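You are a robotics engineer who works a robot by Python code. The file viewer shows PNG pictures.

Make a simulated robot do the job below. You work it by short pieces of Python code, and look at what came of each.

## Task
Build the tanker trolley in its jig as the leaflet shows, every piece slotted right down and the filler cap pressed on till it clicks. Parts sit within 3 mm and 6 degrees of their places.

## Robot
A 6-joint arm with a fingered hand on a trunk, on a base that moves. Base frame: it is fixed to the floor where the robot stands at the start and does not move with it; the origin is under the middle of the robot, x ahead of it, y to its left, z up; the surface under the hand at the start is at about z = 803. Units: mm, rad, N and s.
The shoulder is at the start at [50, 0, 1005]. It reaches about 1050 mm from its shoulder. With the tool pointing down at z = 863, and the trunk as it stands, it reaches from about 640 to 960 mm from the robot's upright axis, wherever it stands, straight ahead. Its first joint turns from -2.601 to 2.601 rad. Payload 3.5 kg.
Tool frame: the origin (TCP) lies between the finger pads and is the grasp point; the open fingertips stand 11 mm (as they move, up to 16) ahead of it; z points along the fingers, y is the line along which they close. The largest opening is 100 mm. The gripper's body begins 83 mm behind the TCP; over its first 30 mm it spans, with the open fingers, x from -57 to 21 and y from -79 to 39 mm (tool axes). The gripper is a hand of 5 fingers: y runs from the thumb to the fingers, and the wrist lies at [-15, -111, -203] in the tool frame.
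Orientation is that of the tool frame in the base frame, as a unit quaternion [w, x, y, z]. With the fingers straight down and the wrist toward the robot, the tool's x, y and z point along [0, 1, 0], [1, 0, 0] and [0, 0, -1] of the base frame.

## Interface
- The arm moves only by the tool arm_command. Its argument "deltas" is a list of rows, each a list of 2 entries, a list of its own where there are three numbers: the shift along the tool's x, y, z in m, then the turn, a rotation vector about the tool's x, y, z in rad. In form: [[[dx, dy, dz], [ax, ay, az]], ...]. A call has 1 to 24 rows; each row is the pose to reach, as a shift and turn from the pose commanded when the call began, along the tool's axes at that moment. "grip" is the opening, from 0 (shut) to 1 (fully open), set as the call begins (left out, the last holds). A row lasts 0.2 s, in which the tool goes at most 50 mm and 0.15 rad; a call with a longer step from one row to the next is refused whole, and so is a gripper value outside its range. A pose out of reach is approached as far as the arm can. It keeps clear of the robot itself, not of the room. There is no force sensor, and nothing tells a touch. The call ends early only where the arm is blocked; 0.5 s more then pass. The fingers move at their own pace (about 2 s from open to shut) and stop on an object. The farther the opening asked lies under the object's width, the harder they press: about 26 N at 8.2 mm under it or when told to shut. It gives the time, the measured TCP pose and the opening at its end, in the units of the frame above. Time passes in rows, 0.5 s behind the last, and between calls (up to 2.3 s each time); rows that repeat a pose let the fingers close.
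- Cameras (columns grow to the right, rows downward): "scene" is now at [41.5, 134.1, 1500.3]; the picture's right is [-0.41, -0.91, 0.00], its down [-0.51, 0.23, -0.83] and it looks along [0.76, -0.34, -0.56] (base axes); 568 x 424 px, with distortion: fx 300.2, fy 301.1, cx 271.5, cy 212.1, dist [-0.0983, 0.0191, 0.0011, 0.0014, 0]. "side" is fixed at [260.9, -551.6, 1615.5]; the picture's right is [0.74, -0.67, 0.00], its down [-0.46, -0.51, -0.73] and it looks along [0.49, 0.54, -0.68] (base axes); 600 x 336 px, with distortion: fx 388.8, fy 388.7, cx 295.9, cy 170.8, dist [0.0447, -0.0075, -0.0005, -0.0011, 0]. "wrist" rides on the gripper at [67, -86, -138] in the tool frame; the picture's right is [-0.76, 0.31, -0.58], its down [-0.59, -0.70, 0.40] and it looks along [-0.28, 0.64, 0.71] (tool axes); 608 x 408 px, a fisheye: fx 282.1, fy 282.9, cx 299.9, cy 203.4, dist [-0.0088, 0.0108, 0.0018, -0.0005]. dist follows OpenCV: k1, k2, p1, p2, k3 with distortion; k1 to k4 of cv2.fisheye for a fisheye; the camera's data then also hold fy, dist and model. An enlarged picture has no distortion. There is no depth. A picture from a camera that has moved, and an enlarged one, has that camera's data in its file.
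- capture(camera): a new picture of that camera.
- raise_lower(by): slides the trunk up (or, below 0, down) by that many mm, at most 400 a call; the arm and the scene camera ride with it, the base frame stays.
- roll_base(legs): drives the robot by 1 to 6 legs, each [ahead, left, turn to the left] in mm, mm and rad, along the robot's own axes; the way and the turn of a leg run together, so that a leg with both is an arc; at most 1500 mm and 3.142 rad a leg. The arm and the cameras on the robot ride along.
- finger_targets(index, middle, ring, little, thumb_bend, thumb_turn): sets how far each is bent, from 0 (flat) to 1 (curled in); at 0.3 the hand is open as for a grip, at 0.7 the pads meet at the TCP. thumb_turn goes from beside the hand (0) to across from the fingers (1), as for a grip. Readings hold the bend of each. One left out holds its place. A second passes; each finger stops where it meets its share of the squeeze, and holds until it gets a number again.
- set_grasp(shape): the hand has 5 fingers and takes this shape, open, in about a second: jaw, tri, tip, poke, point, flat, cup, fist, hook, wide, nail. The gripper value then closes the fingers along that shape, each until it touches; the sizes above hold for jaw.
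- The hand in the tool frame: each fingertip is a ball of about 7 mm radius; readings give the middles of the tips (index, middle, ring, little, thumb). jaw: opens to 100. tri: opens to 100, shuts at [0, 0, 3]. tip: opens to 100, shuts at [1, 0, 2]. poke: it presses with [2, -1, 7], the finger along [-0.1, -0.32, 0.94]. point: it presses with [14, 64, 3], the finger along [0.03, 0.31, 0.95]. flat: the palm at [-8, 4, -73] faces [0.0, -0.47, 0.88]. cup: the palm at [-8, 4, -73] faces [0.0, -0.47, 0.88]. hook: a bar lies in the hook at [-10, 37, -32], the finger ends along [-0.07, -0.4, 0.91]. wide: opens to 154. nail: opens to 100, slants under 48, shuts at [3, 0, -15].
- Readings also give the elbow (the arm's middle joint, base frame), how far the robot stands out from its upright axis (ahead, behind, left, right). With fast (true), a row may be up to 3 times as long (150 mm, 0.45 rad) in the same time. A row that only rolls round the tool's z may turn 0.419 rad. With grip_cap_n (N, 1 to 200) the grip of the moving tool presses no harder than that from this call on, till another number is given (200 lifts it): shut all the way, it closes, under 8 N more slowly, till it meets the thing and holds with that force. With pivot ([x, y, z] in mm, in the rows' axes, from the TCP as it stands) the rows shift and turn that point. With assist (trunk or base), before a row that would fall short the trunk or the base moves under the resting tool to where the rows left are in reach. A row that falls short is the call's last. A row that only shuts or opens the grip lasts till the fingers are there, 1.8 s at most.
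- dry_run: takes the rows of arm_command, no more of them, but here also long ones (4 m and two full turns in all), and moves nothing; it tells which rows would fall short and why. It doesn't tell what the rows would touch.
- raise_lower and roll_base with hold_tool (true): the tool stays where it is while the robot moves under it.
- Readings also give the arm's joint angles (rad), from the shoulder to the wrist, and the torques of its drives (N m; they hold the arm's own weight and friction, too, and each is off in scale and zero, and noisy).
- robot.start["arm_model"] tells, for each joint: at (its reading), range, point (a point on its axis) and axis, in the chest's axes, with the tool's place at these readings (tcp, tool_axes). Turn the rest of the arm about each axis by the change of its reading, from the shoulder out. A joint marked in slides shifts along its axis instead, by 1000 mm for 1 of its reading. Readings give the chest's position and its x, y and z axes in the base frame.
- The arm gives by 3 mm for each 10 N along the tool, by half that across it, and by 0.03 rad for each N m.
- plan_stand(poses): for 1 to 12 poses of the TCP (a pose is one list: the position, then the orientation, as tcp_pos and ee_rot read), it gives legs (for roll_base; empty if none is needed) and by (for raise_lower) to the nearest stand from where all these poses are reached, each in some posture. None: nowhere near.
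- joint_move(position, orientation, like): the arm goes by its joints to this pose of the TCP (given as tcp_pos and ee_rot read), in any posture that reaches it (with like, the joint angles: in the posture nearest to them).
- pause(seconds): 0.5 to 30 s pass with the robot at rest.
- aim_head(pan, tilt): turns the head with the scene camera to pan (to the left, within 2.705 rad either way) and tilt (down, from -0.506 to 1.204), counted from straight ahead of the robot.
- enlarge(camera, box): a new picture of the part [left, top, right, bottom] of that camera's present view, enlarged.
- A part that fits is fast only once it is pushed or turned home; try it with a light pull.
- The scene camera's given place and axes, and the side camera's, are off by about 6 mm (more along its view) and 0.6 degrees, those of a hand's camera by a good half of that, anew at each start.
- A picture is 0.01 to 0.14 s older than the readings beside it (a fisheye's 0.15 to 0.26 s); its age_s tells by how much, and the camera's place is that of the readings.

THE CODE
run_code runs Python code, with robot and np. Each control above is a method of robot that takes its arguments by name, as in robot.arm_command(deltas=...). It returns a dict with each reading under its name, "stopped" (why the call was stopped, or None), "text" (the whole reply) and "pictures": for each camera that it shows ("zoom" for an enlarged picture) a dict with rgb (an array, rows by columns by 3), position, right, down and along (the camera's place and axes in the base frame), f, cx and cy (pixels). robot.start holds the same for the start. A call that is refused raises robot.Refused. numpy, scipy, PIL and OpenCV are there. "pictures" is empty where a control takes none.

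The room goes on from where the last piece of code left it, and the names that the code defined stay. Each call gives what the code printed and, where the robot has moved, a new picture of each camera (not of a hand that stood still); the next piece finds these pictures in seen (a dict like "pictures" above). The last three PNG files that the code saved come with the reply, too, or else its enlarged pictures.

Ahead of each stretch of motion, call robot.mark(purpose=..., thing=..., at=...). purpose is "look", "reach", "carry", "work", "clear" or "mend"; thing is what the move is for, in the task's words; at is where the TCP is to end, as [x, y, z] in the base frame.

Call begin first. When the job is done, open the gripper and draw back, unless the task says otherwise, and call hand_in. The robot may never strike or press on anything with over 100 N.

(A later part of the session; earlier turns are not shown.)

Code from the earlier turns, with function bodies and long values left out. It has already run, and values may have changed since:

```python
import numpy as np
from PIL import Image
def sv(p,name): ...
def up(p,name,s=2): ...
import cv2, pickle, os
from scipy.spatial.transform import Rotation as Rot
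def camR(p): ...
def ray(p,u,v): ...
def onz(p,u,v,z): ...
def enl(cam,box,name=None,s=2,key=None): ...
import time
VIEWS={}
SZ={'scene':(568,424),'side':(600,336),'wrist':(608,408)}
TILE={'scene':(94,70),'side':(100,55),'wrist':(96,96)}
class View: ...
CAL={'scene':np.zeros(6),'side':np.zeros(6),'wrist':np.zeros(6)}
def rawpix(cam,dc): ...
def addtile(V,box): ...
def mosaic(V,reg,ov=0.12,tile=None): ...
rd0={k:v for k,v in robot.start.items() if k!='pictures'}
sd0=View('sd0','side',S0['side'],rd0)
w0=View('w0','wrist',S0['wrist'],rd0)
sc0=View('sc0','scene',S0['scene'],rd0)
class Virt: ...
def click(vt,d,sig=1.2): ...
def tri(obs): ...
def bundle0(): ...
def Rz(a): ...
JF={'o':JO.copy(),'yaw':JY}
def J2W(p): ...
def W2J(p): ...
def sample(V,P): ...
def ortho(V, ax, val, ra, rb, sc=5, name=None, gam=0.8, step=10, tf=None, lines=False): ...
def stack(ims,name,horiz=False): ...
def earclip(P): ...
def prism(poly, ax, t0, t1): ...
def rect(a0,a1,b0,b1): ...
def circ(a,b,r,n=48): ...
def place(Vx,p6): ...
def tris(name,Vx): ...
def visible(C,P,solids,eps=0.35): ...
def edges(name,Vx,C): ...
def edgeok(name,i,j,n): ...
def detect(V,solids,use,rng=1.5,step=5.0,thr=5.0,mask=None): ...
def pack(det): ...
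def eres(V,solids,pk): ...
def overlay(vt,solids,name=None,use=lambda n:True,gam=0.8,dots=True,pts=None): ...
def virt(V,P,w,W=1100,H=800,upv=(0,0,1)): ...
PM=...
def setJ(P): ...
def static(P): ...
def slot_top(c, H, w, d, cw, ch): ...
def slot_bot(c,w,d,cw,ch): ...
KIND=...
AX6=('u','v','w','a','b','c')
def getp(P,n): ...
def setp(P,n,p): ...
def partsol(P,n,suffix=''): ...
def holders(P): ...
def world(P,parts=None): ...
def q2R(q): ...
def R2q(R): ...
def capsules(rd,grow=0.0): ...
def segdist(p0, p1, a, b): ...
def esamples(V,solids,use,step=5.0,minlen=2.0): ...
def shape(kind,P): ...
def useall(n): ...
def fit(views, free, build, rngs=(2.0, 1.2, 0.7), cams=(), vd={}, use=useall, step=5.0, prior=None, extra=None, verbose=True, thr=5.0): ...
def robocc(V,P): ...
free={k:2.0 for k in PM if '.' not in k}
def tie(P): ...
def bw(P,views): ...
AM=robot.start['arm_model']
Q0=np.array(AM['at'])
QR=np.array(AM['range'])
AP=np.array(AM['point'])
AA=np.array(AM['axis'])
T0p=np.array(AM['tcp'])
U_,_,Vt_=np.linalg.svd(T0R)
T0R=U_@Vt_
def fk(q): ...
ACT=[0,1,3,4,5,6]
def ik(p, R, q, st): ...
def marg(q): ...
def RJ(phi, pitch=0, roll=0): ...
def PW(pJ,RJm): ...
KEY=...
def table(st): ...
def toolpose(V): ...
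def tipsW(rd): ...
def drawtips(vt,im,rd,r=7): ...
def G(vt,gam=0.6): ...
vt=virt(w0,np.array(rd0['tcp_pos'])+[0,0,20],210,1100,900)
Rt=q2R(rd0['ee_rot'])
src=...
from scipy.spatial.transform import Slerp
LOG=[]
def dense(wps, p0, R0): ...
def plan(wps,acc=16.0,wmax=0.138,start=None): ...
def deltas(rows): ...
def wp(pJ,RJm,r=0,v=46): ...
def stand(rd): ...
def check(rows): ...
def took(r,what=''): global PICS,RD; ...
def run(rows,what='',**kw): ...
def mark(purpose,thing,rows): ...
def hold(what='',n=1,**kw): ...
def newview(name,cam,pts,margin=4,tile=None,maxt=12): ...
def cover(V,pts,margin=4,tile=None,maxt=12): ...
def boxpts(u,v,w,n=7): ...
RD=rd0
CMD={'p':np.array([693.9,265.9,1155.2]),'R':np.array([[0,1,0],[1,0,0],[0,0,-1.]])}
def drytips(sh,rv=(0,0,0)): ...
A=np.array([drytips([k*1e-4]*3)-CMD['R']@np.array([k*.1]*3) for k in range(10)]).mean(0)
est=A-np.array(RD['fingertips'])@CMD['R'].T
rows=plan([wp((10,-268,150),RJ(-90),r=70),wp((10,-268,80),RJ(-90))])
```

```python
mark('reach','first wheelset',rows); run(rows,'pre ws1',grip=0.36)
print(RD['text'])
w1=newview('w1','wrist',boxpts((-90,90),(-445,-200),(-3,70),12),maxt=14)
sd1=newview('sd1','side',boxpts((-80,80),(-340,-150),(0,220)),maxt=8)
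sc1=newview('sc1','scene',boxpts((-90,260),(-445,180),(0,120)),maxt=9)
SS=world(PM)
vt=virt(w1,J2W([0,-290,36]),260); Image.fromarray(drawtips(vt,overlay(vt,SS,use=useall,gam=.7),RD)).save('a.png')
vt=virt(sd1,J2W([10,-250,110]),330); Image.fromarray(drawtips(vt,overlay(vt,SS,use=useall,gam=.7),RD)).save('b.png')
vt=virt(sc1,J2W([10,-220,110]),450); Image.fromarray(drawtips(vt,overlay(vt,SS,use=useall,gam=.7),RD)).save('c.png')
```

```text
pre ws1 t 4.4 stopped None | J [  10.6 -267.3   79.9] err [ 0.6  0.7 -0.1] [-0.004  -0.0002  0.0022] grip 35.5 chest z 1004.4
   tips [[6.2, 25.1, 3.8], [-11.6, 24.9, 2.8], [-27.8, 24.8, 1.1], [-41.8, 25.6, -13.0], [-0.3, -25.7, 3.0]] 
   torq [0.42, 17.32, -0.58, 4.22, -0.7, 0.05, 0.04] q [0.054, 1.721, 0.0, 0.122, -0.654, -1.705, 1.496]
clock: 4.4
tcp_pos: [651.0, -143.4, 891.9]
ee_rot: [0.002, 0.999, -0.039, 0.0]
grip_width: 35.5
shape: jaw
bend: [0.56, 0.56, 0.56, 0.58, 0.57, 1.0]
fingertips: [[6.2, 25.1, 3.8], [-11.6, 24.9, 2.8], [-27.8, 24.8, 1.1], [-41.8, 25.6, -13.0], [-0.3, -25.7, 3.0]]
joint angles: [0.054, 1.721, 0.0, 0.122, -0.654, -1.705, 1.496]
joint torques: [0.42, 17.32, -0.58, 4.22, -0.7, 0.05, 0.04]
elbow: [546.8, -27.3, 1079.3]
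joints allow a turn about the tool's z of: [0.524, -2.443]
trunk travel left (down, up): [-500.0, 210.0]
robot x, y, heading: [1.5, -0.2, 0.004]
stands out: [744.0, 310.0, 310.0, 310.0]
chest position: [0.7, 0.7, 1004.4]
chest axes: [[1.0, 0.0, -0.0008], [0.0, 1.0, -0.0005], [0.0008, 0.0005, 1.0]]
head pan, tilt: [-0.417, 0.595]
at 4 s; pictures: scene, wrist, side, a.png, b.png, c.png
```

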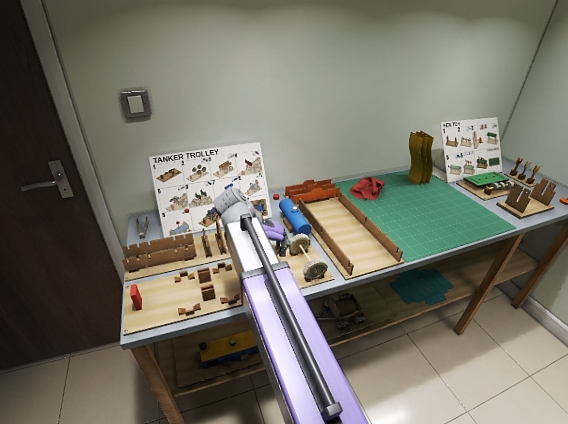

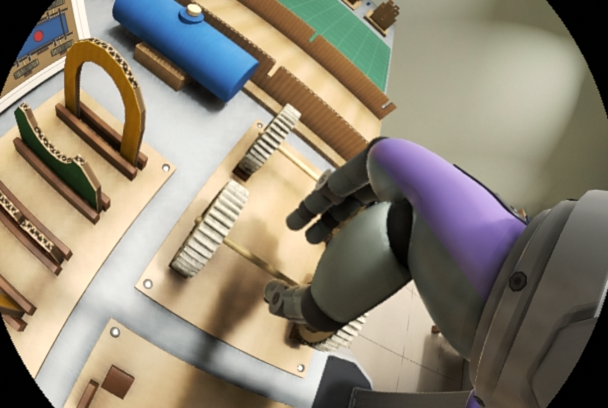

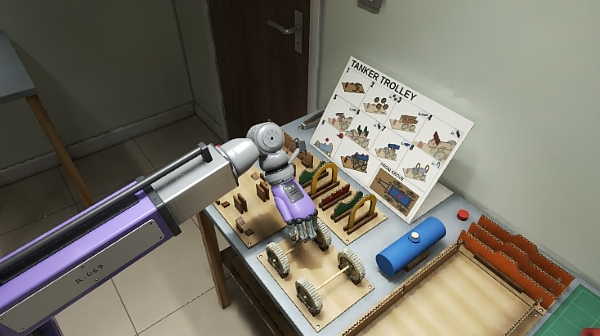

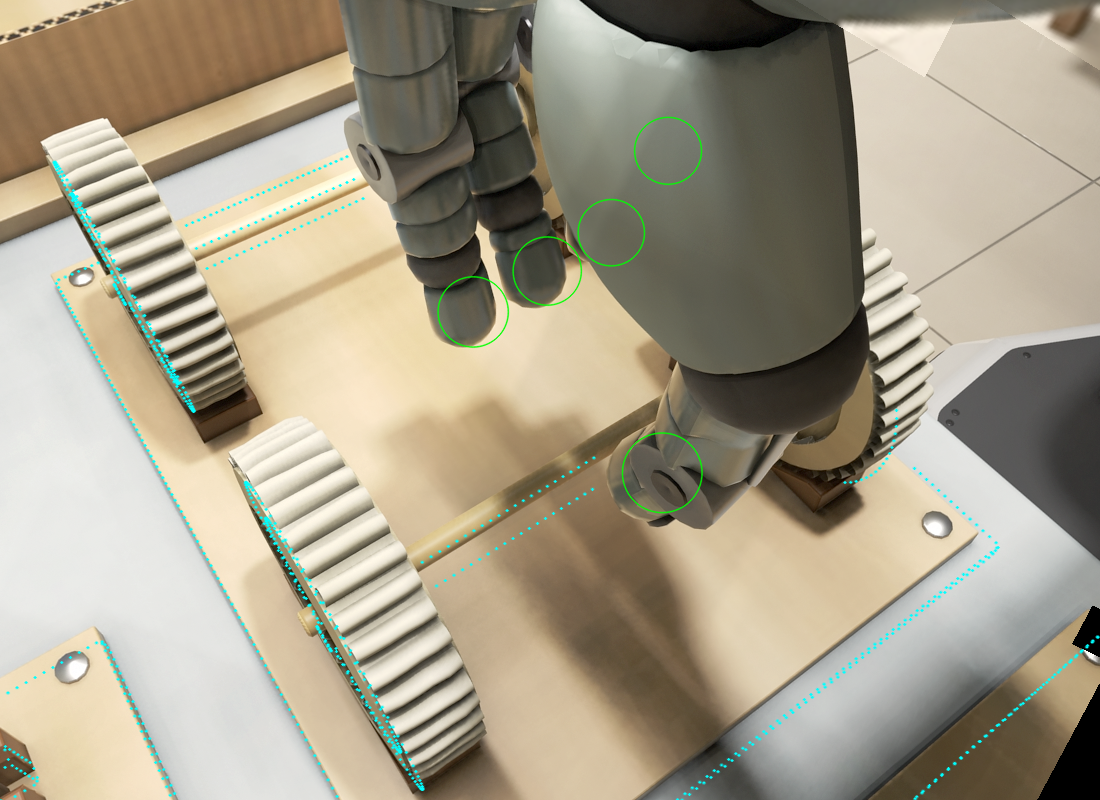

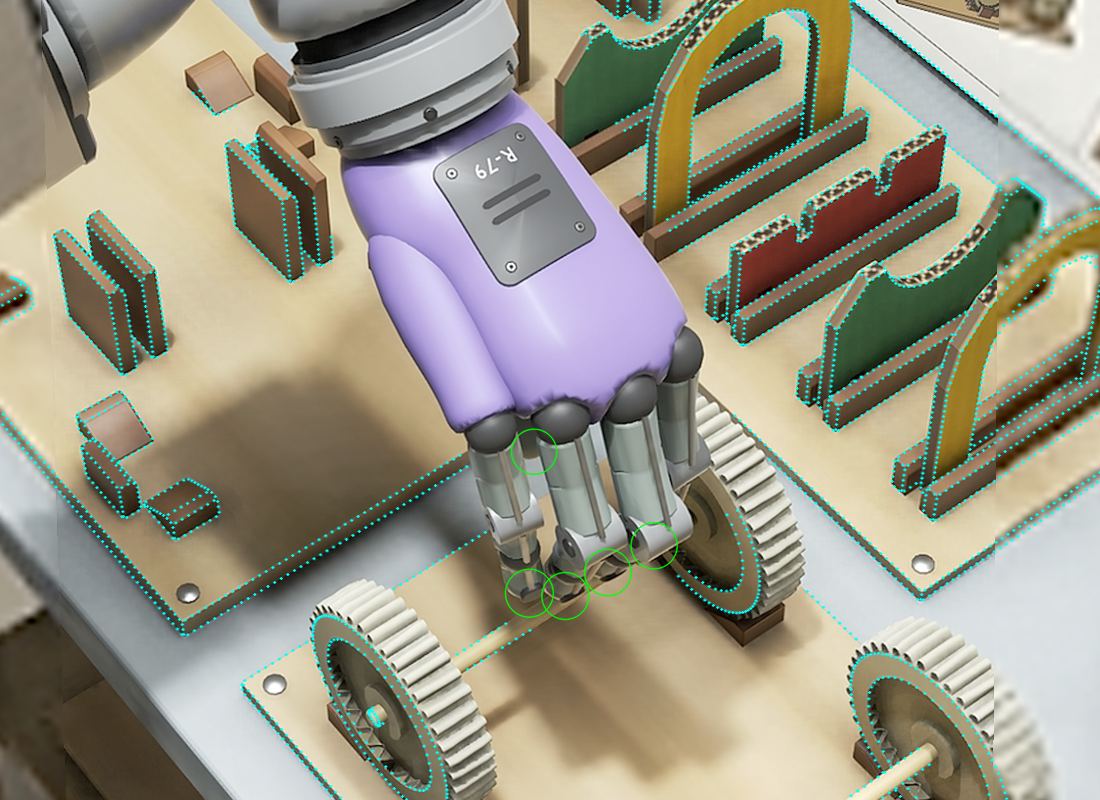

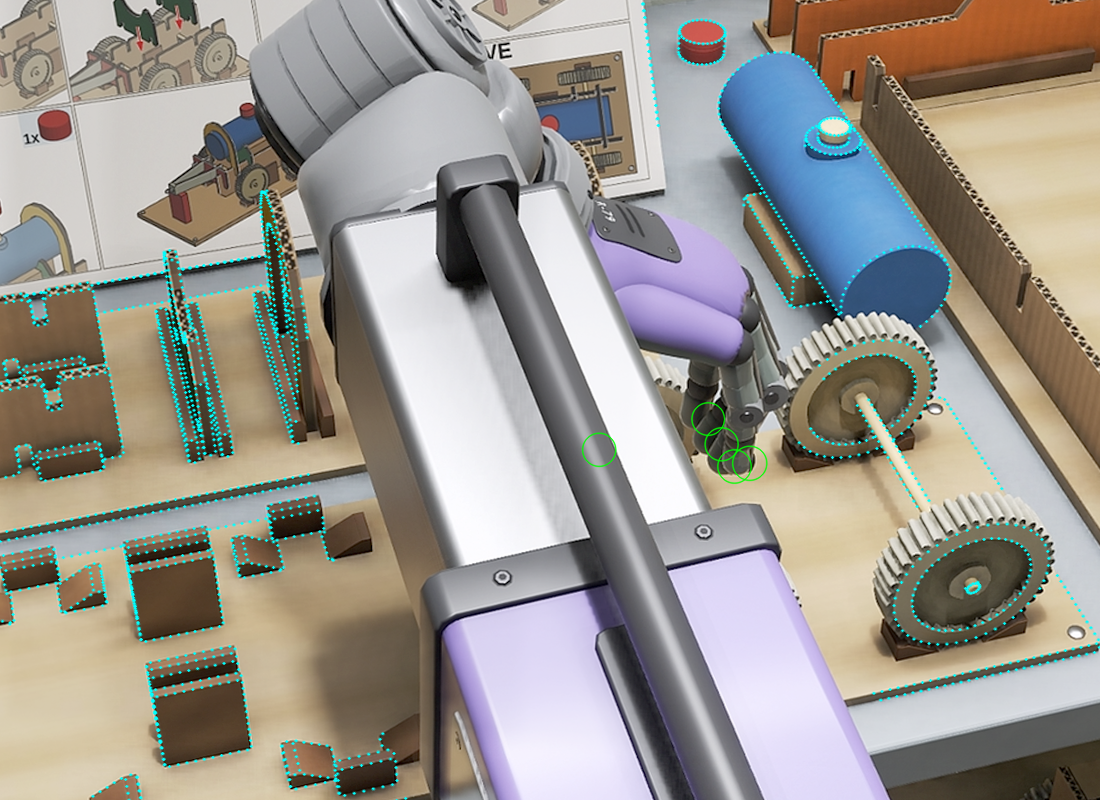

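```python
cover(w1,np.r_[boxpts((137,240),(-300,-180),(0,100)),boxpts((120,300),(-460,-400),(10,70)),boxpts((40,90),(-180,-110),(0,10))],maxt=12,tile=(110,110))
w1.poly=[[(262,290),(280,280),(308,285),(318,255),(305,240),(284,222),(325,180),(380,137),(608,180),(608,408),(470,408),(470,350),(440,315),(410,280),(345,322),(305,325),(275,312)]]
SS=world(PM); bs=lambda P,views:{V.name:SS for V in views}
big=np.array([5,5,5,.01,.01,.01])
fit([w1],{},bs,rngs=(6,4,2.5),vd={'w1':big},use=lambda n:n in('jig','rack','wrack') or n.endswith('axle') or n.endswith('body'),step=8)
fit([w1],{},bs,rngs=(1.5,0.8),vd={'w1':big})
fit([sc1],{},bs,rngs=(1.5,0.8),vd={'sc1':big})
vt=virt(w1,J2W([90,-290,36]),460); overlay(vt,SS,'a.png',use=useall,gam=.8)
print(w1.full['position'],RD['tcp_pos'],sc1.pos,sc0.pos)
```

```text
w1 n 348 med|r| 0.73 in 0.8 d [-1.8969  3.0806 -4.8235  0.0008 -0.0039  0.0009]
w1 n 1827 med|r| 0.61 in 0.73 d [-1.8113  3.2327 -4.6934  0.0008 -0.0038  0.0002]
sc1 n 2745 med|r| 0.42 in 0.89 d [ 0.5279  0.2112  0.1291 -0.0002  0.0005 -0.0003]
[ 724.5  -62.1 1028.8] [651.0, -143.4, 891.9] [  41.6  133.  1500.4] [  41.5  134.1 1500.3]
at 4 s; pictures: a.png
```

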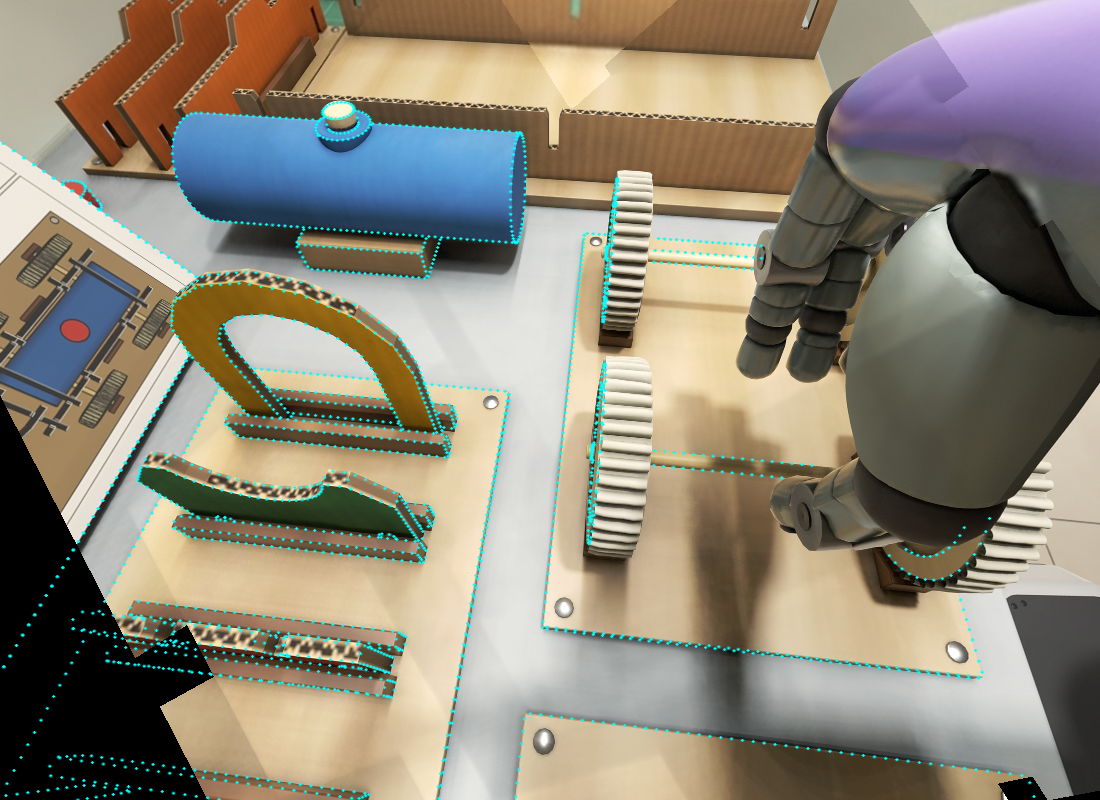

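```python
for k in free:
    if '.' not in k and k[0]!='j': free[k]=1.0
free.update(jx=10,jy=10,jz=10,jyaw=0.02,w_al=3,w_u0=2,w_u1=2,ja=1,jb=1,jt=1)
PM['w_al']=73.
VD={'w0':np.array([.8,.8,.8,.0025,.0025,.0025]),'w1':np.array([.8,.8,.8,.0025,.0025,.0025]),'sc0':np.array([.6,.6,.6,.001,.001,.001]),'sc1':np.array([.6,.6,.6,.001,.001,.001])}
t=time.time()
sdv,det=fit([sd0,w0,sc0,w1,sc1],free,bw,rngs=(1.0,0.7),cams=('scene','side','wrist'),vd=VD,step=6)
print(time.time()-t)
for c in CAL: print(c,CAL[c].round(4))
print({k:(round(PM[k],4 if abs(PM[k])<0.2 else 2),round(float(sdv[k]),2)) for k in free if k[0] in 'jw' or k.startswith('g_') or k=='ax_d'})
print(np.degrees(PM['jyaw']))
SS=world(PM)
vt=virt(w1,np.array(RD['tcp_pos']),160); Image.fromarray(drawtips(vt,overlay(vt,SS,use=useall,gam=.7),RD)).save('a.png')
vt=virt(sd0,np.array(rd0['tcp_pos'])+[0,0,10],180); Image.fromarray(drawtips(vt,G(vt),rd0)).save('b.png')
```

```text
sd0 n 3731 med|r| 0.34 in 0.89 d 
w0 n 2218 med|r| 0.47 in 0.83 d [ 0.2073  0.1629  0.567   0.0003  0.0023 -0.0005]
sc0 n 2338 med|r| 0.35 in 0.88 d [-0.0247 -0.0383 -0.0899  0.0001 -0.0001  0.0002]
w1 n 1542 med|r| 0.47 in 0.77 d [ 0.2126  0.0943 -0.7663  0.0013 -0.0014 -0.0002]
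sc1 n 2293 med|r| 0.36 in 0.89 d [ 0.144   0.161  -0.0037 -0.      0.0001 -0.0001]
66.45721554756165
scene [ 5.3003  5.4547 -9.3534  0.0054 -0.0013  0.0046]
side [-0.5903  3.4129  8.0777  0.0019  0.0001  0.0053]
wrist [ 2.6242  1.6078 -2.8014  0.0039  0.0023 -0.0018]
{'jx': (659.21, 0.76), 'jy': (121.7, 0.88), 'jz': (812.55, 1.94), 'jyaw': (-0.0806, 0.0), 'ja': (87.13, 0.07), 'jb': (178.28, 0.14), 'jt': (8.48, 0.07), 'g_u': (35.73, 0.04), 'g_gap': (3.53, 0.04), 'g_out': (9.39, 0.04), 'g_v': (-59.36, 0.06), 'g_hl': (17.85, 0.04), 'g_h': (42.77, 0.1), 'g_cw': (1.91, 0.07), 'g_ch': (2.82, 0.14), 'ax_d': (59.49, 0.05), 'w_ar': (2.9, 0.03), 'w_al': (73.0, 3.0), 'w_u0': (53.13, 0.06), 'w_u1': (69.83, 0.06), 'w_r2': (34.96, 0.05), 'w_r3': (26.85, 0.04), 'ws1.u': (-0.55, 0.05), 'ws1.v': (-267.94, 0.2), 'ws1.c': (-0.0001, 0.0), 'ws1.w': (35.72, 0.08), 'ws2.u': (-0.56, 0.05), 'ws2.v': (-381.48, 0.29), 'ws2.c': (-0.0001, 0.0), 'ws2.w': (35.76, 0.09)}
-4.6208569281576874
at 4 s; pictures: a.png, b.png
```

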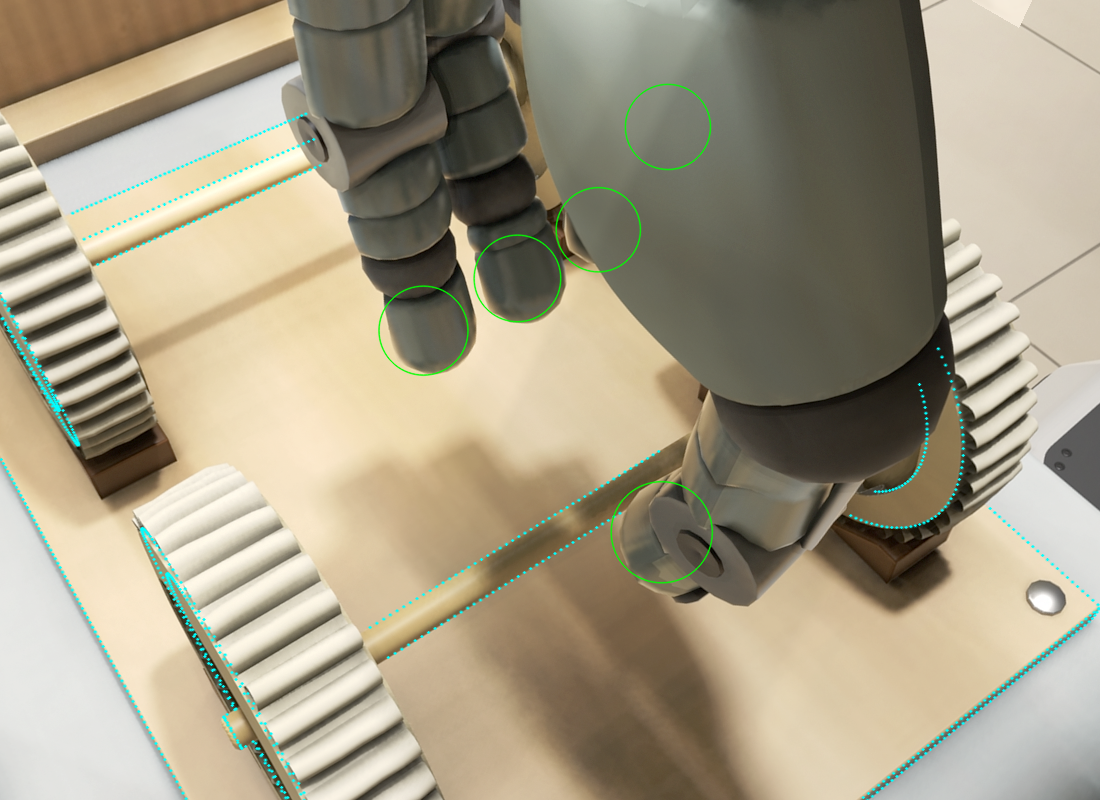

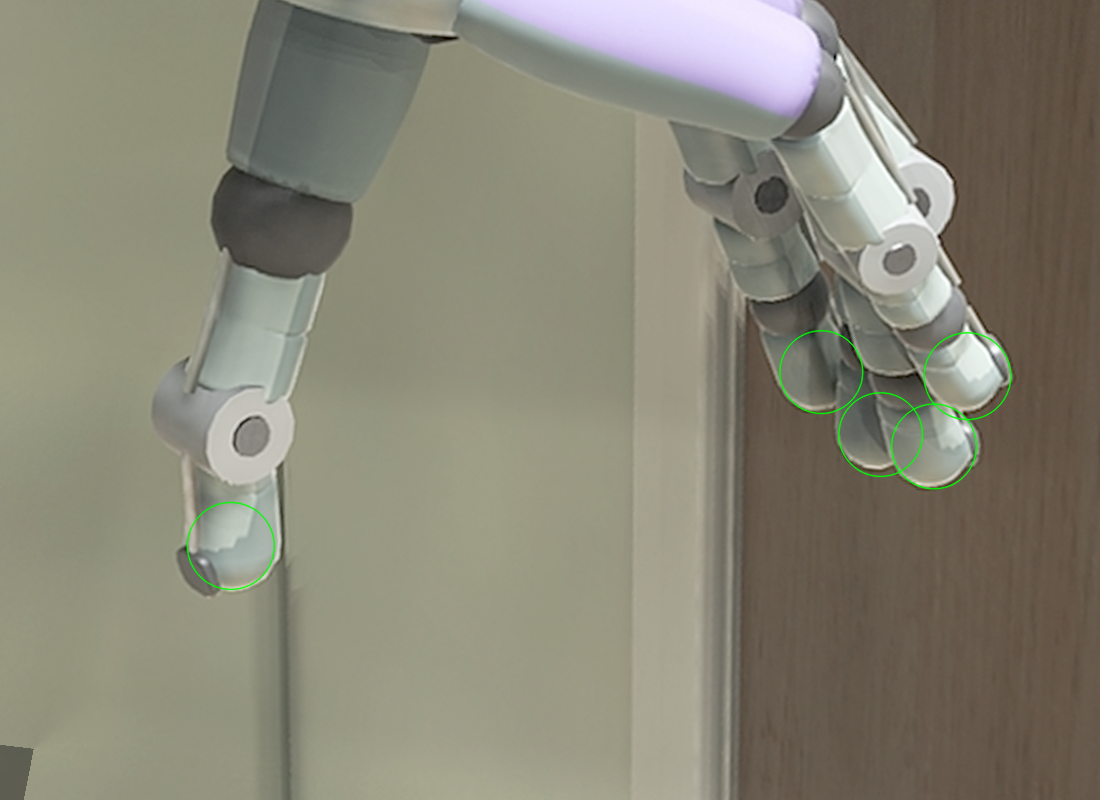

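```python
dz=-0.7; PM['jz']+=dz; setJ(PM)
for c,V in(('side',sd0),('scene',sc0),('wrist',w1)): CAL[c][:3]+=V.R@np.array([0,0,dz])
SS=world(PM)
def mount():
    Vs=[V for V in VIEWS.values() if V.cam=='wrist']
    Rm=Rot.from_matrix([V.R@q2R(V.rd['ee_rot']) for V in Vs]).mean().as_matrix()
    tm=np.mean([(V.R.T@Rm).T@(V.pos-V.rd['tcp_pos']) for V in Vs],0); return Rm,tm
def truetool(V):
    Rm,tm=mount(); c=CAL['wrist']; Rc=Rot.from_rotvec(c[3:]).as_matrix()@Rm; tc=tm+Rm.T@c[:3]
    pos,R=V.pose(); Rt=R.T@Rc; return pos-Rt@tc,Rt
def toolerr(V):
    p,R=truetool(V); Rj=Rz(JF['yaw']); return (p-V.cmd[0])@Rj,Rot.from_matrix(R@V.cmd[1].T).as_rotvec()@Rj
w0.cmd=(LOG[0][1]*0+np.array([693.49,265.93,1155.21]),np.array([[0,1,0],[1,0,0],[0,0,-1.]]))
print(mount()); print(toolerr(w0),toolerr(w1),W2J(truetool(w1)[0]))
e,a=toolerr(w1)
tgt=np.array([10,PM['ws1.v'],PM['ws1.w']+1.0])-e*0.7
rows=plan([wp(tgt,RJ(-90),v=22)]); check(rows); print(tgt)
mark('reach','first wheelset',rows); run(rows,'at ws1')
hold('close',grip=0.0,grip_cap_n=12)
```

```text
(array([[-0.75626331,  0.30839069, -0.57702772],
       [-0.58979852, -0.70309528,  0.39723385],
       [-0.28320225,  0.64074348,  0.71361353]]), array([  66.78341926,  -85.81963575, -137.32525725]))
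(array([-0.23788874,  1.18270693, -2.29443894]), array([ 0.00042669, -0.00015363, -0.00158087])) (array([0.67741092, 1.59761827, 0.47337056]), array([-0.00373201,  0.00106099,  0.00275567])) [  13.21932378 -263.99403844   80.6483246 ]
rows 4 joint margins [2.504 0.697 0.113 2.209 0.307 1.46 ]
[   9.52581235 -269.05593965   36.3899557 ]
at ws1 t 5.7 stopped None | J [   9.6 -269.5   36.1] err [ 0.1 -0.4 -0.3] [-0.002  -0.0001  0.0026] grip 35.5 chest z 1004.4
   tips [[6.2, 25.1, 3.8], [-11.6, 24.9, 2.8], [-27.8, 24.8, 1.1], [-41.8, 25.6, -13.0], [-0.3, -25.7, 3.0]] 
   torq [-0.17, 17.16, -0.48, 2.92, -0.73, -0.02, 0.09] q [0.059, 1.649, 0.0, 0.113, -0.649, -1.644, 1.536]
close t 7.7 stopped None | J [   9.7 -269.4   36.3] err [ 0.2 -0.3 -0.1] [-0.002  -0.0001  0.0026] grip 3.0 chest z 1004.4
   tips [[6.5, 8.3, 2.0], [-11.1, 9.0, 3.7], [-27.6, 7.7, 0.1], [-43.2, 6.0, -13.4], [0.2, -11.7, 3.2]] 
   torq [0.29, 16.63, -0.61, 2.47, -0.7, 0.03, 0.08] q [0.059, 1.649, 0.0, 0.113, -0.649, -1.646, 1.536]
at 8 s; pictures: scene, wrist, side
```

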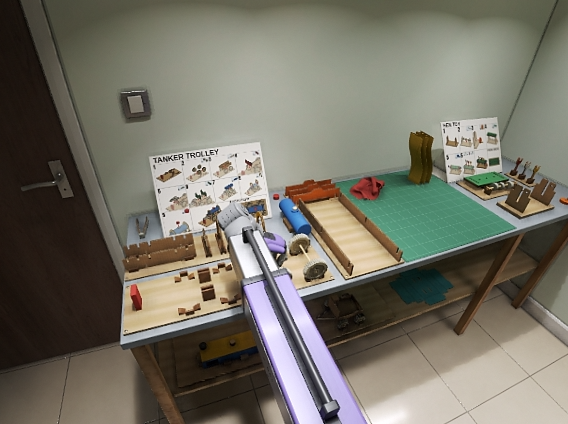

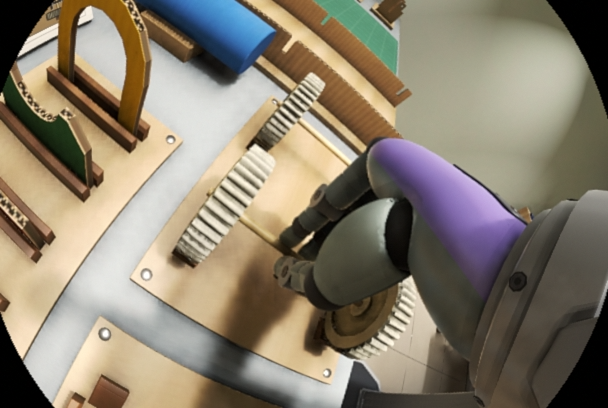

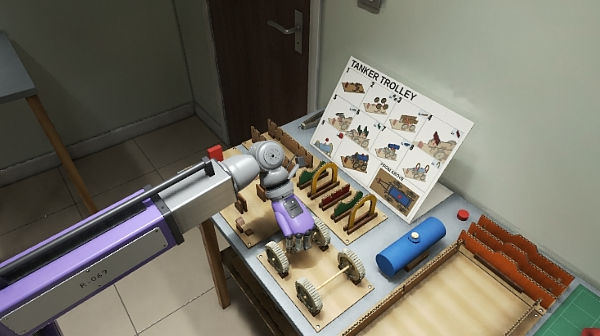

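```python
WPOLY=[[(268,262),(278,243),(278,230),(305,198),(330,175),(380,137),(608,180),(608,408),(470,408),(470,350),(440,315),(410,280),(345,308),(318,312),(300,296),(278,285)]]
def partpts(n,P=None):
    S=partsol(P or PM,n); out=[]
    for v in S.values():
        m=len(v)//2
        for i in range(m):
            j=(i+1)%m
            for t in (0,.25,.5,.75): out+=[v[i]*(1-t)+v[j]*t,v[i]*(1-t)+v[i+m]*t]
    return np.array(out)
SV=np.array([1.5,1.5,1.5,.004,.004,.004])
def measure(tag,parts,cams=('wrist','side'),area=None,sig=(2,2,2,.02,.02,.02),rngs=(2.0,1.2,0.7),show=None,w=220,maxt=10,wt=(110,110),fix={}):
    pts=np.concatenate([partpts(n) for n in parts]+([area] if area is not None else [])); Vs=[]
    for c in cams:
        V=newview(tag+'_'+c,c,pts,tile=wt if c=='wrist' else None,maxt=maxt if c=='wrist' else 6); Vs.append(V)
        if c=='wrist': V.poly=WPOLY
    refit(Vs,parts,sig,rngs,fix=fix); shows(Vs,show if show is not None else partpts(parts[0]).mean(0),w); return Vs
def refit(Vs,parts,sig=(2,2,2,.02,.02,.02),rngs=(2.0,1.2,0.7),fix={},step=4.0,more={}):
    rest=world(PM,[n for n in KIND if n not in parts])
    def b(P,views):
        S=dict(rest)
        for n in parts: S.update(partsol(P,n))
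        return {V.name:S for V in views}
    fr={n+'.'+k:s for n in parts for k,s in zip(AX6,fix.get(n,sig)) if s>0 and not(KIND[n]=='wheels' and k=='a') and not(n=='cap' and k=='c')}; fr.update(more)
    vd={V.name:(SV if V.cam=='wrist' else np.array([.7,.7,.7,.001,.001,.001]) if V.cam=='scene' else np.array([.1,.1,.1,.0002,.0002,.0002])) for V in Vs}
    sd,det=fit(Vs,fr,b,rngs=rngs,vd=vd,step=step)
    for n in parts: print(n,getp(PM,n)[:3].round(2),getp(PM,n)[3:].round(4),'sd',[round(float(sd.get(n+'.'+k,0)),4 if k in'abc' else 2) for k in AX6],[sum(e[0].startswith(n+':') for e in det[V.name]) for V in Vs])
    for V in Vs:
        if V.cam=='wrist':
            e,a=toolerr(V); print('true tool',W2J(truetool(V)[0]).round(2),'minus cmd',e.round(2),a.round(4))
    return det
def shows(Vs,P,w=220,gam=.7):
    S=world(PM)
    for V,nm in zip(Vs,'abc'):
        vt=virt(V,P,w); overlay(vt,S,nm+'.png',use=useall,gam=gam)
def toolJ(V): p,R=truetool(V); return W2J(p),Rz(JF['yaw']).T@R
def cmdJ(): return W2J(CMD['p']),Rz(JF['yaw']).T@CMD['R']
def pR(n): p=getp(PM,n); return p[:3],Rot.from_rotvec(p[3:]).as_matrix()
def setpR(n,p,R): setp(PM,n,np.r_[p,Rot.from_matrix(R).as_rotvec()])
def relpose(n,tool): p,R=pR(n); return tool[1].T@(p-tool[0]),tool[1].T@R
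def carry(n,rel,tool): setpR(n,tool[0]+tool[1]@rel[0],tool[1]@rel[1])
def toolfor(rel,p,R=np.eye(3)): Rt=R@rel[1].T; return np.array(p,float)-Rt@rel[0],Rt
Vs=measure('g1',['ws1'],cams=('wrist',),area=boxpts((-85,150),(-440,-170),(-3,0)),w=160,show=CMD['p'])
print(relpose('ws1',toolJ(Vs[0])))
```

```text
g1_wrist n 534 med|r| 0.55 in 0.82 d [ 1.0451 -1.3577 -1.2753 -0.0002  0.0007 -0.0021]
ws1 [   0.35 -265.59   37.71] [ 0.      0.0109 -0.0357] sd [0.08, 0.11, 0.18, 0.0, 0.0023, 0.002] [121]
true tool [   9.48 -268.29   37.9 ] minus cmd [-0.04  0.77  1.51] [-0.0035  0.0005  0.0024]
(array([-9.12208057, -2.71895788,  0.18280465]), array([[ 0.99921784,  0.03814626,  0.01042004],
       [ 0.03810976, -0.99926678,  0.00367979],
       [ 0.01055277, -0.00327981, -0.99993894]]))
at 8 s; pictures: a.png
```

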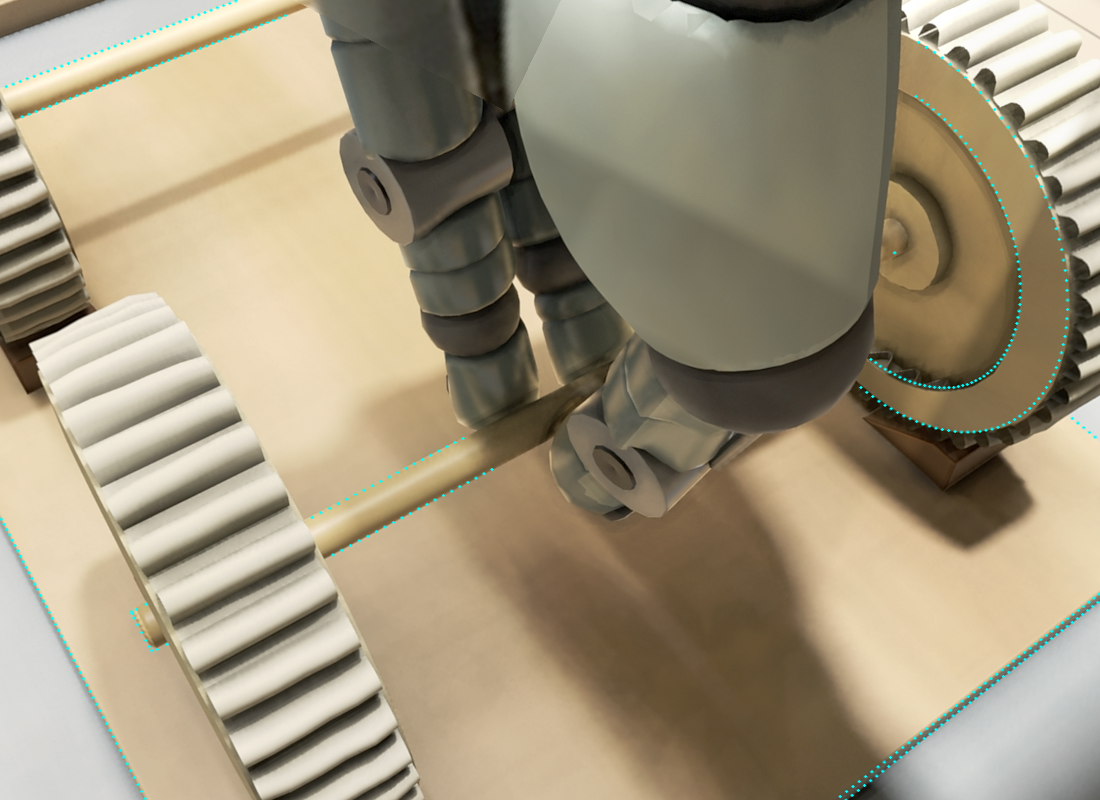

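```python
rel=relpose('ws1',toolJ(Vs[0])); VF=PM['g_v']+PM['ax_d']; VR=PM['g_v']-PM['ax_d']; print(VF,VR)
ERR=np.array([0.2,1.0,1.0])
p0,R0=cmdJ(); pt,Rt=toolfor(rel,(0,VF,58),Rot.from_rotvec([0,0,0]).as_matrix())
# the axle may spin freely: keep the fingers upright about it
def upright(Rt,axis):
    z=Rt[:,2]; zt=np.array([0,0,-1.]); a=np.array(axis,float); ang=np.arctan2(np.cross(z,zt)@a,z@zt); return Rot.from_rotvec(a*ang).as_matrix()@Rt
Rt=upright(Rt,(1,0,0)); pt=np.array((0,VF,58))-Rt@rel[0]-ERR
rows=plan([wp(p0+[0,0,50],R0,r=25,v=30),wp(pt+[0,0,28],Rt,r=24),wp(pt,Rt,v=25)]); check(rows)
print([W2J(p).round(0).tolist() for p,R in rows])
mark('carry','first wheelset',rows); run(rows,'pre place ws1')
def guess(n,rel,err=None):
    p,R=cmdJ(); carry(n,rel,(p+(ERR if err is None else err),R))
guess('ws1',rel)
Vs=measure('p1',['ws1'],area=boxpts((-87,120),(-170,100),(-3,0)),w=230,show=J2W((0,0,40)))
```

```text
0.12883693991867773 -118.85202580916098
rows 10 joint margins [2.205 0.677 0.114 2.206 0.097 1.156]
[[10.0, -269.0, 44.0], [10.0, -269.0, 68.0], [9.0, -239.0, 86.0], [9.0, -193.0, 86.0], [9.0, -147.0, 86.0], [9.0, -101.0, 86.0], [9.0, -55.0, 85.0], [9.0, -16.0, 84.0], [9.0, -3.0, 65.0], [9.0, -3.0, 57.0]]
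pre place ws1 t 10.7 stopped None | J [ 8.4 -3.8 57.9] err [-0.6 -0.6  0.6] [-0.0013 -0.0015 -0.0015] grip 0.2 chest z 1005.1
   tips [[4.9, 8.4, 2.4], [-11.8, 7.4, 4.5], [-27.2, 5.9, -0.5], [-43.2, 6.0, -13.4], [0.8, -7.1, 2.6]] 
   torq [0.56, 17.84, -0.48, 3.03, -0.69, -0.15, 0.05] q [-0.361, 1.676, 0.0, 0.169, -0.625, -1.887, 1.847]
p1_wrist n 754 med|r| 0.4 in 0.84 d [ 1.5107 -0.2033  0.0692  0.0003 -0.0001  0.0001]
p1_side n 1676 med|r| 0.45 in 0.89 d [-0.0056 -0.0203  0.0628 -0.     -0.     -0.0001]
ws1 [-0.39  1.34 59.78] [ 0.0033 -0.013  -0.0142] sd [0.08, 0.12, 0.12, 0.0, 0.0019, 0.002] [53, 114]
true tool [ 7.7  -3.95 58.54] minus cmd [-1.31 -0.71  1.26] [-0.0007 -0.0029 -0.0028]
at 11 s; pictures: scene, wrist, side, a.png, b.png
```

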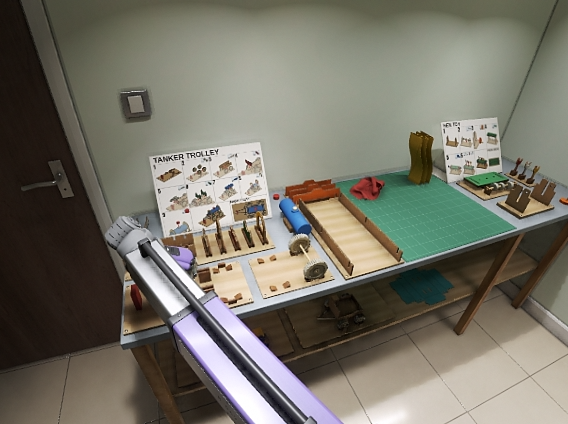

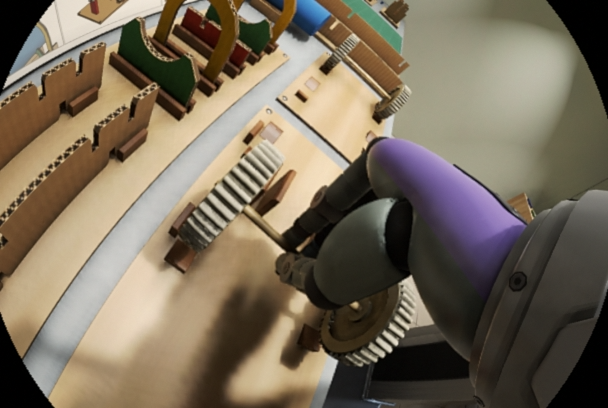

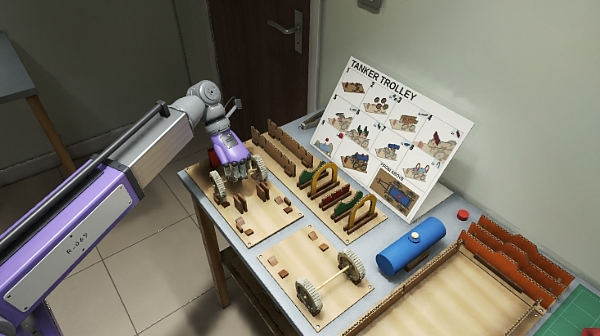

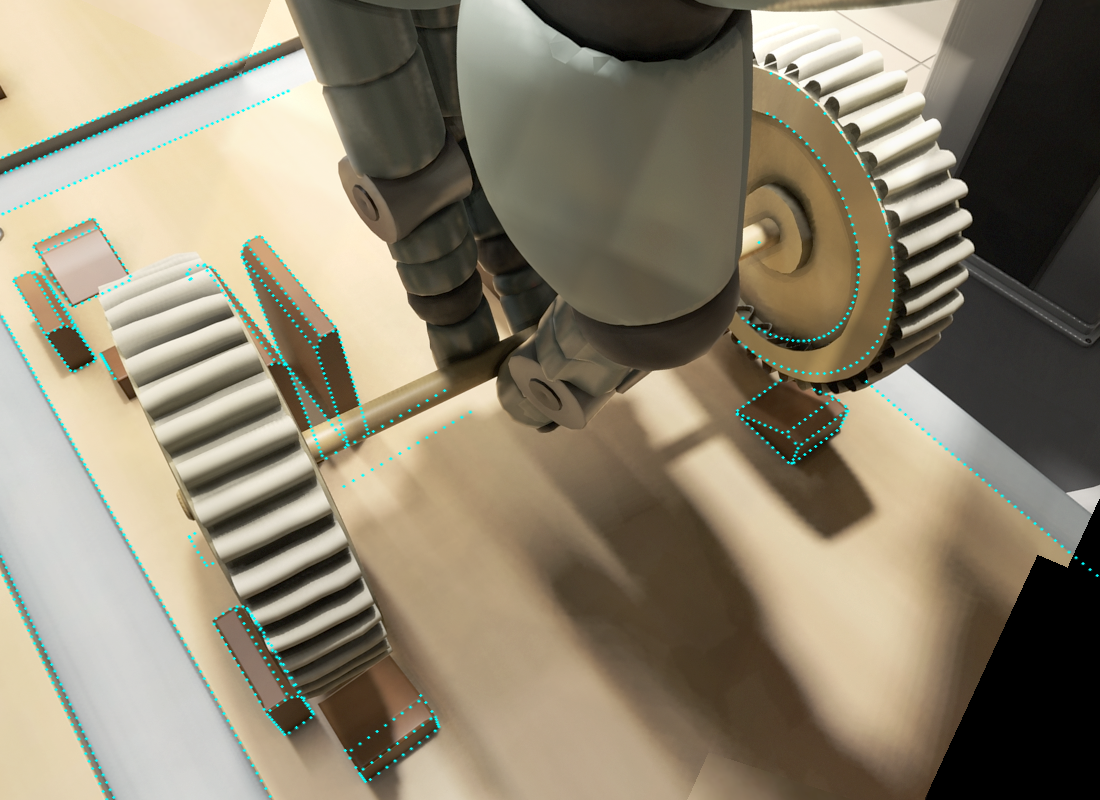

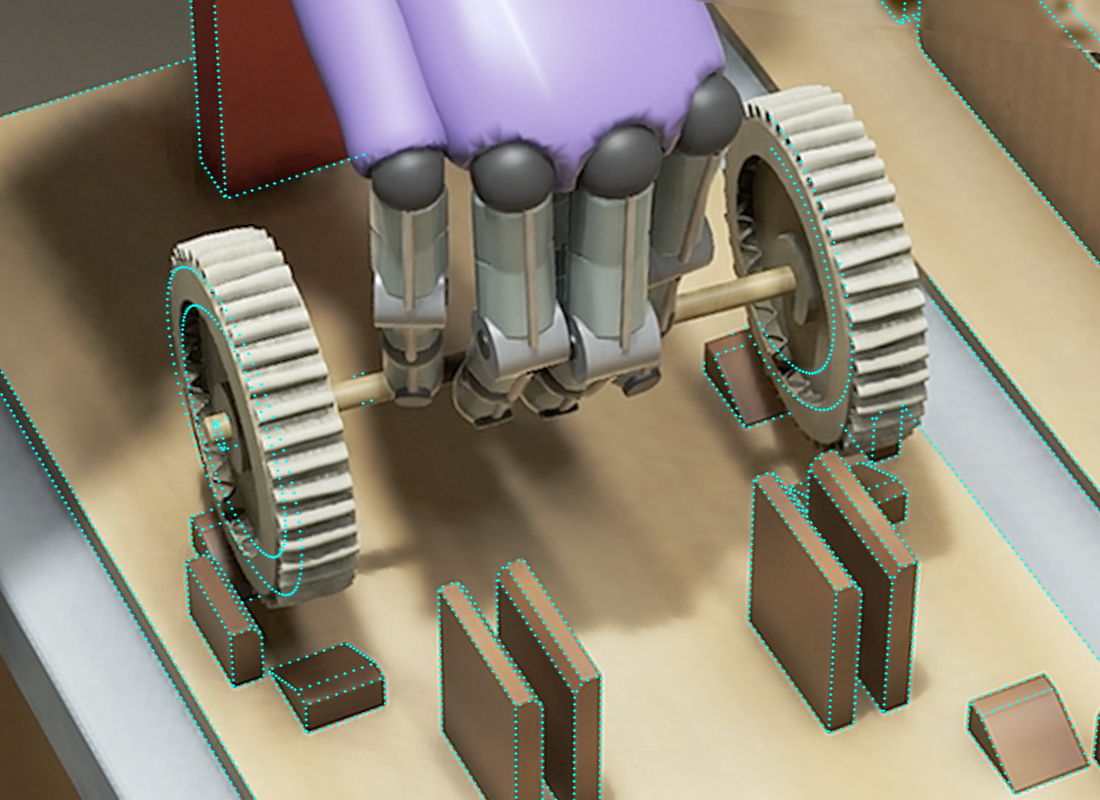

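```python
def vts(Vs,P,w): return [virt(V,P,w) for V in Vs]
va,vb=vts(Vs,J2W((0,0,40)),230)
def plane(vt,a,b):
    o,d1=vt.ray(*a); _,d2=vt.ray(*b); n=np.cross(d1,d2); return o,n/np.linalg.norm(n)
o1,n1=plane(va,(320,446),(760,236)); o2,n2=plane(vb,(340,395),(795,281)); d=np.cross(n1,n2); d/=np.linalg.norm(d); d*=np.sign(d[0])
Pn=vb.onplane(212,426,o1,n1); dJ=d@Rz(JF['yaw']); print(W2J(Pn),dJ)
setp(PM,'ws1',list(W2J(Pn+d*73))+[0,-dJ[2],dJ[1]])
refit(Vs,['ws1']); shows(Vs,J2W((0,0,40)),230); print(relpose('ws1',toolJ(Vs[0])))
```

```text
[-73.24051842   6.05525578  58.33441474] [ 0.99436271 -0.10601323  0.00199977]
p1_wrist n 754 med|r| 0.37 in 0.87 d [ 1.4977 -0.2246  0.0463  0.0004 -0.0002  0.0001]
p1_side n 1716 med|r| 0.43 in 0.9 d [-0.0052 -0.0206  0.0624 -0.     -0.     -0.0001]
ws1 [-2.02 -1.77 58.68] [ 0.     -0.0173 -0.1056] sd [0.06, 0.09, 0.1, 0.0, 0.0015, 0.0015] [67, 153]
true tool [ 7.71 -3.94 58.56] minus cmd [-1.3  -0.7   1.28] [-0.0006 -0.0028 -0.0029]
(array([-9.65315594, -2.51320165, -0.24694362]), array([[ 0.99009193,  0.14036677, -0.00389144],
       [ 0.14036631, -0.99009956, -0.00039248],
       [-0.003908  , -0.00015764, -0.99999235]]))
at 11 s; pictures: a.png, b.png
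```

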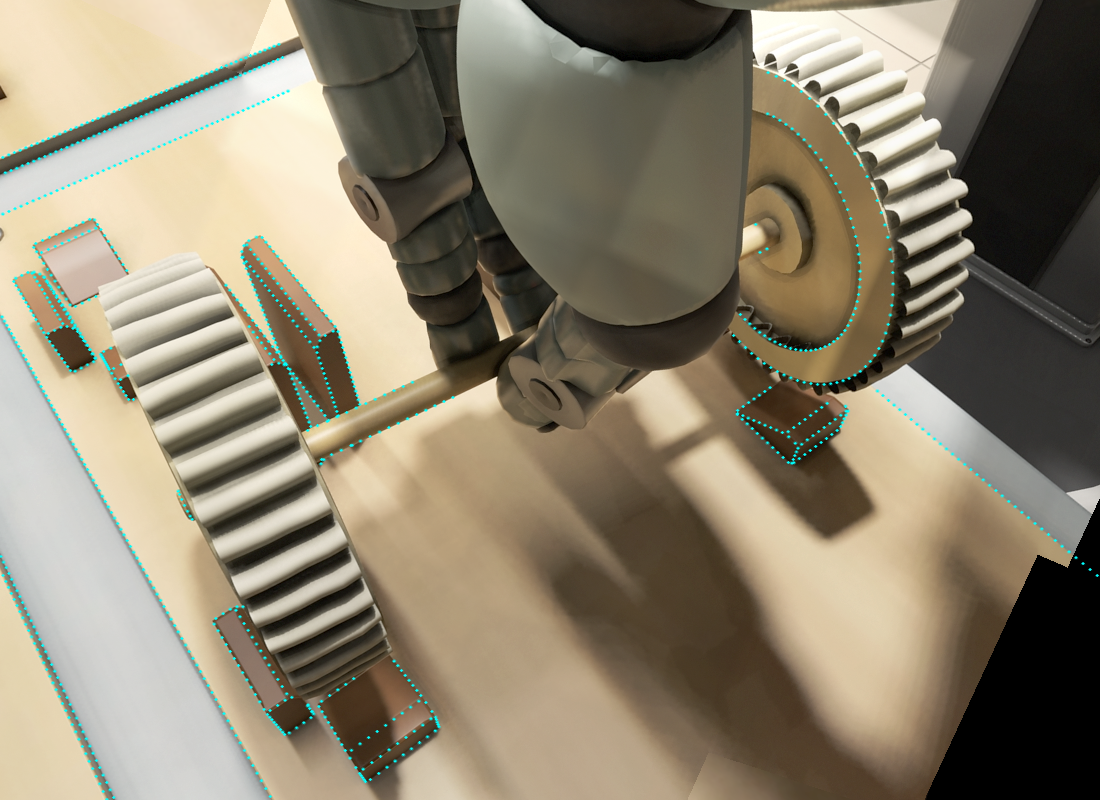

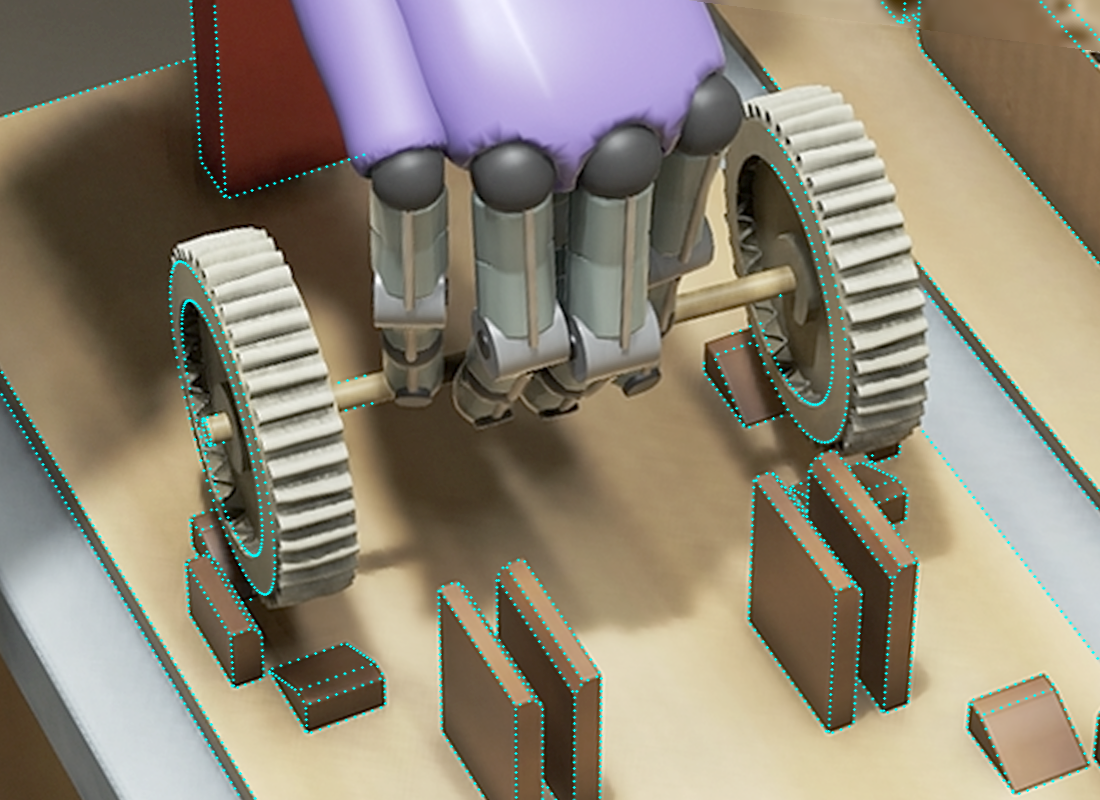

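```python
def corrected(n,p,R=np.eye(3),free_axis=None):
    # commanded tool pose that brings part n from its measured pose to (p,R)
    pp,Rp=pR(n); pc,Rc=cmdJ(); D=R@Rp.T
    return np.array(p,float)+D@(pc-pp),D@Rc
p1,R1=corrected('ws1',(0,VF,55.5)); p2,R2=corrected('ws1',(0,VF,39.0))
rows=plan([wp(p1,R1,r=2,v=6),wp(p2,R2,v=8)],wmax=0.06); check(rows); print([W2J(p).round(1).tolist() for p,R in rows])
rel=relpose('ws1',cmdJ())
mark('carry','first wheelset',rows); run(rows,'place ws1')
carry('ws1',rel,cmdJ())
Vs=measure('p1b',['ws1'],area=boxpts((-87,120),(-170,100),(-3,0)),w=230,show=J2W((0,0,40)))
```

```text
rows 7 joint margins [2.2   0.737 0.161 2.228 0.124 1.163]
[[9.2, -3.0, 57.0], [9.7, -2.3, 56.2], [10.4, -1.1, 55.0], [10.9, -0.5, 53.7], [11.1, -0.2, 49.9], [11.1, -0.2, 42.7], [11.1, -0.2, 37.4]]
place ws1 t 12.4 stopped None | J [ 9.8 -0.4 37.3] err [-1.4 -0.2 -0.2] [0.0027 0.0036 0.0009] grip 0.5 chest z 1005.1
   tips [[4.8, 8.1, 1.9], [-11.0, 7.7, 4.6], [-28.3, 5.3, 0.4], [-43.2, 6.0, -13.4], [0.8, -7.1, 2.6]] 
   torq [0.5, 18.28, -0.57, 2.22, -0.68, -0.1, 0.12] q [-0.365, 1.646, 0.0, 0.164, -0.628, -1.817, 1.766]
p1b_wrist n 409 med|r| 1.14 in 0.57 d [ 0.686   0.4289 -0.5447  0.003   0.0021  0.0032]
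p1b_side n 1658 med|r| 0.43 in 0.9 d [-0.0059 -0.0225  0.0803  0.     -0.     -0.0001]
ws1 [ 0.75  1.79 37.32] [ 0.     -0.0028  0.0106] sd [0.09, 0.15, 0.18, 0.0, 0.0016, 0.0018] [60, 141]
true tool [10.48  1.02 36.55] minus cmd [-0.63  1.19 -0.86] [ 0.0051  0.0033 -0.0002]
at 12 s; pictures: scene, wrist, side, a.png, b.png
```

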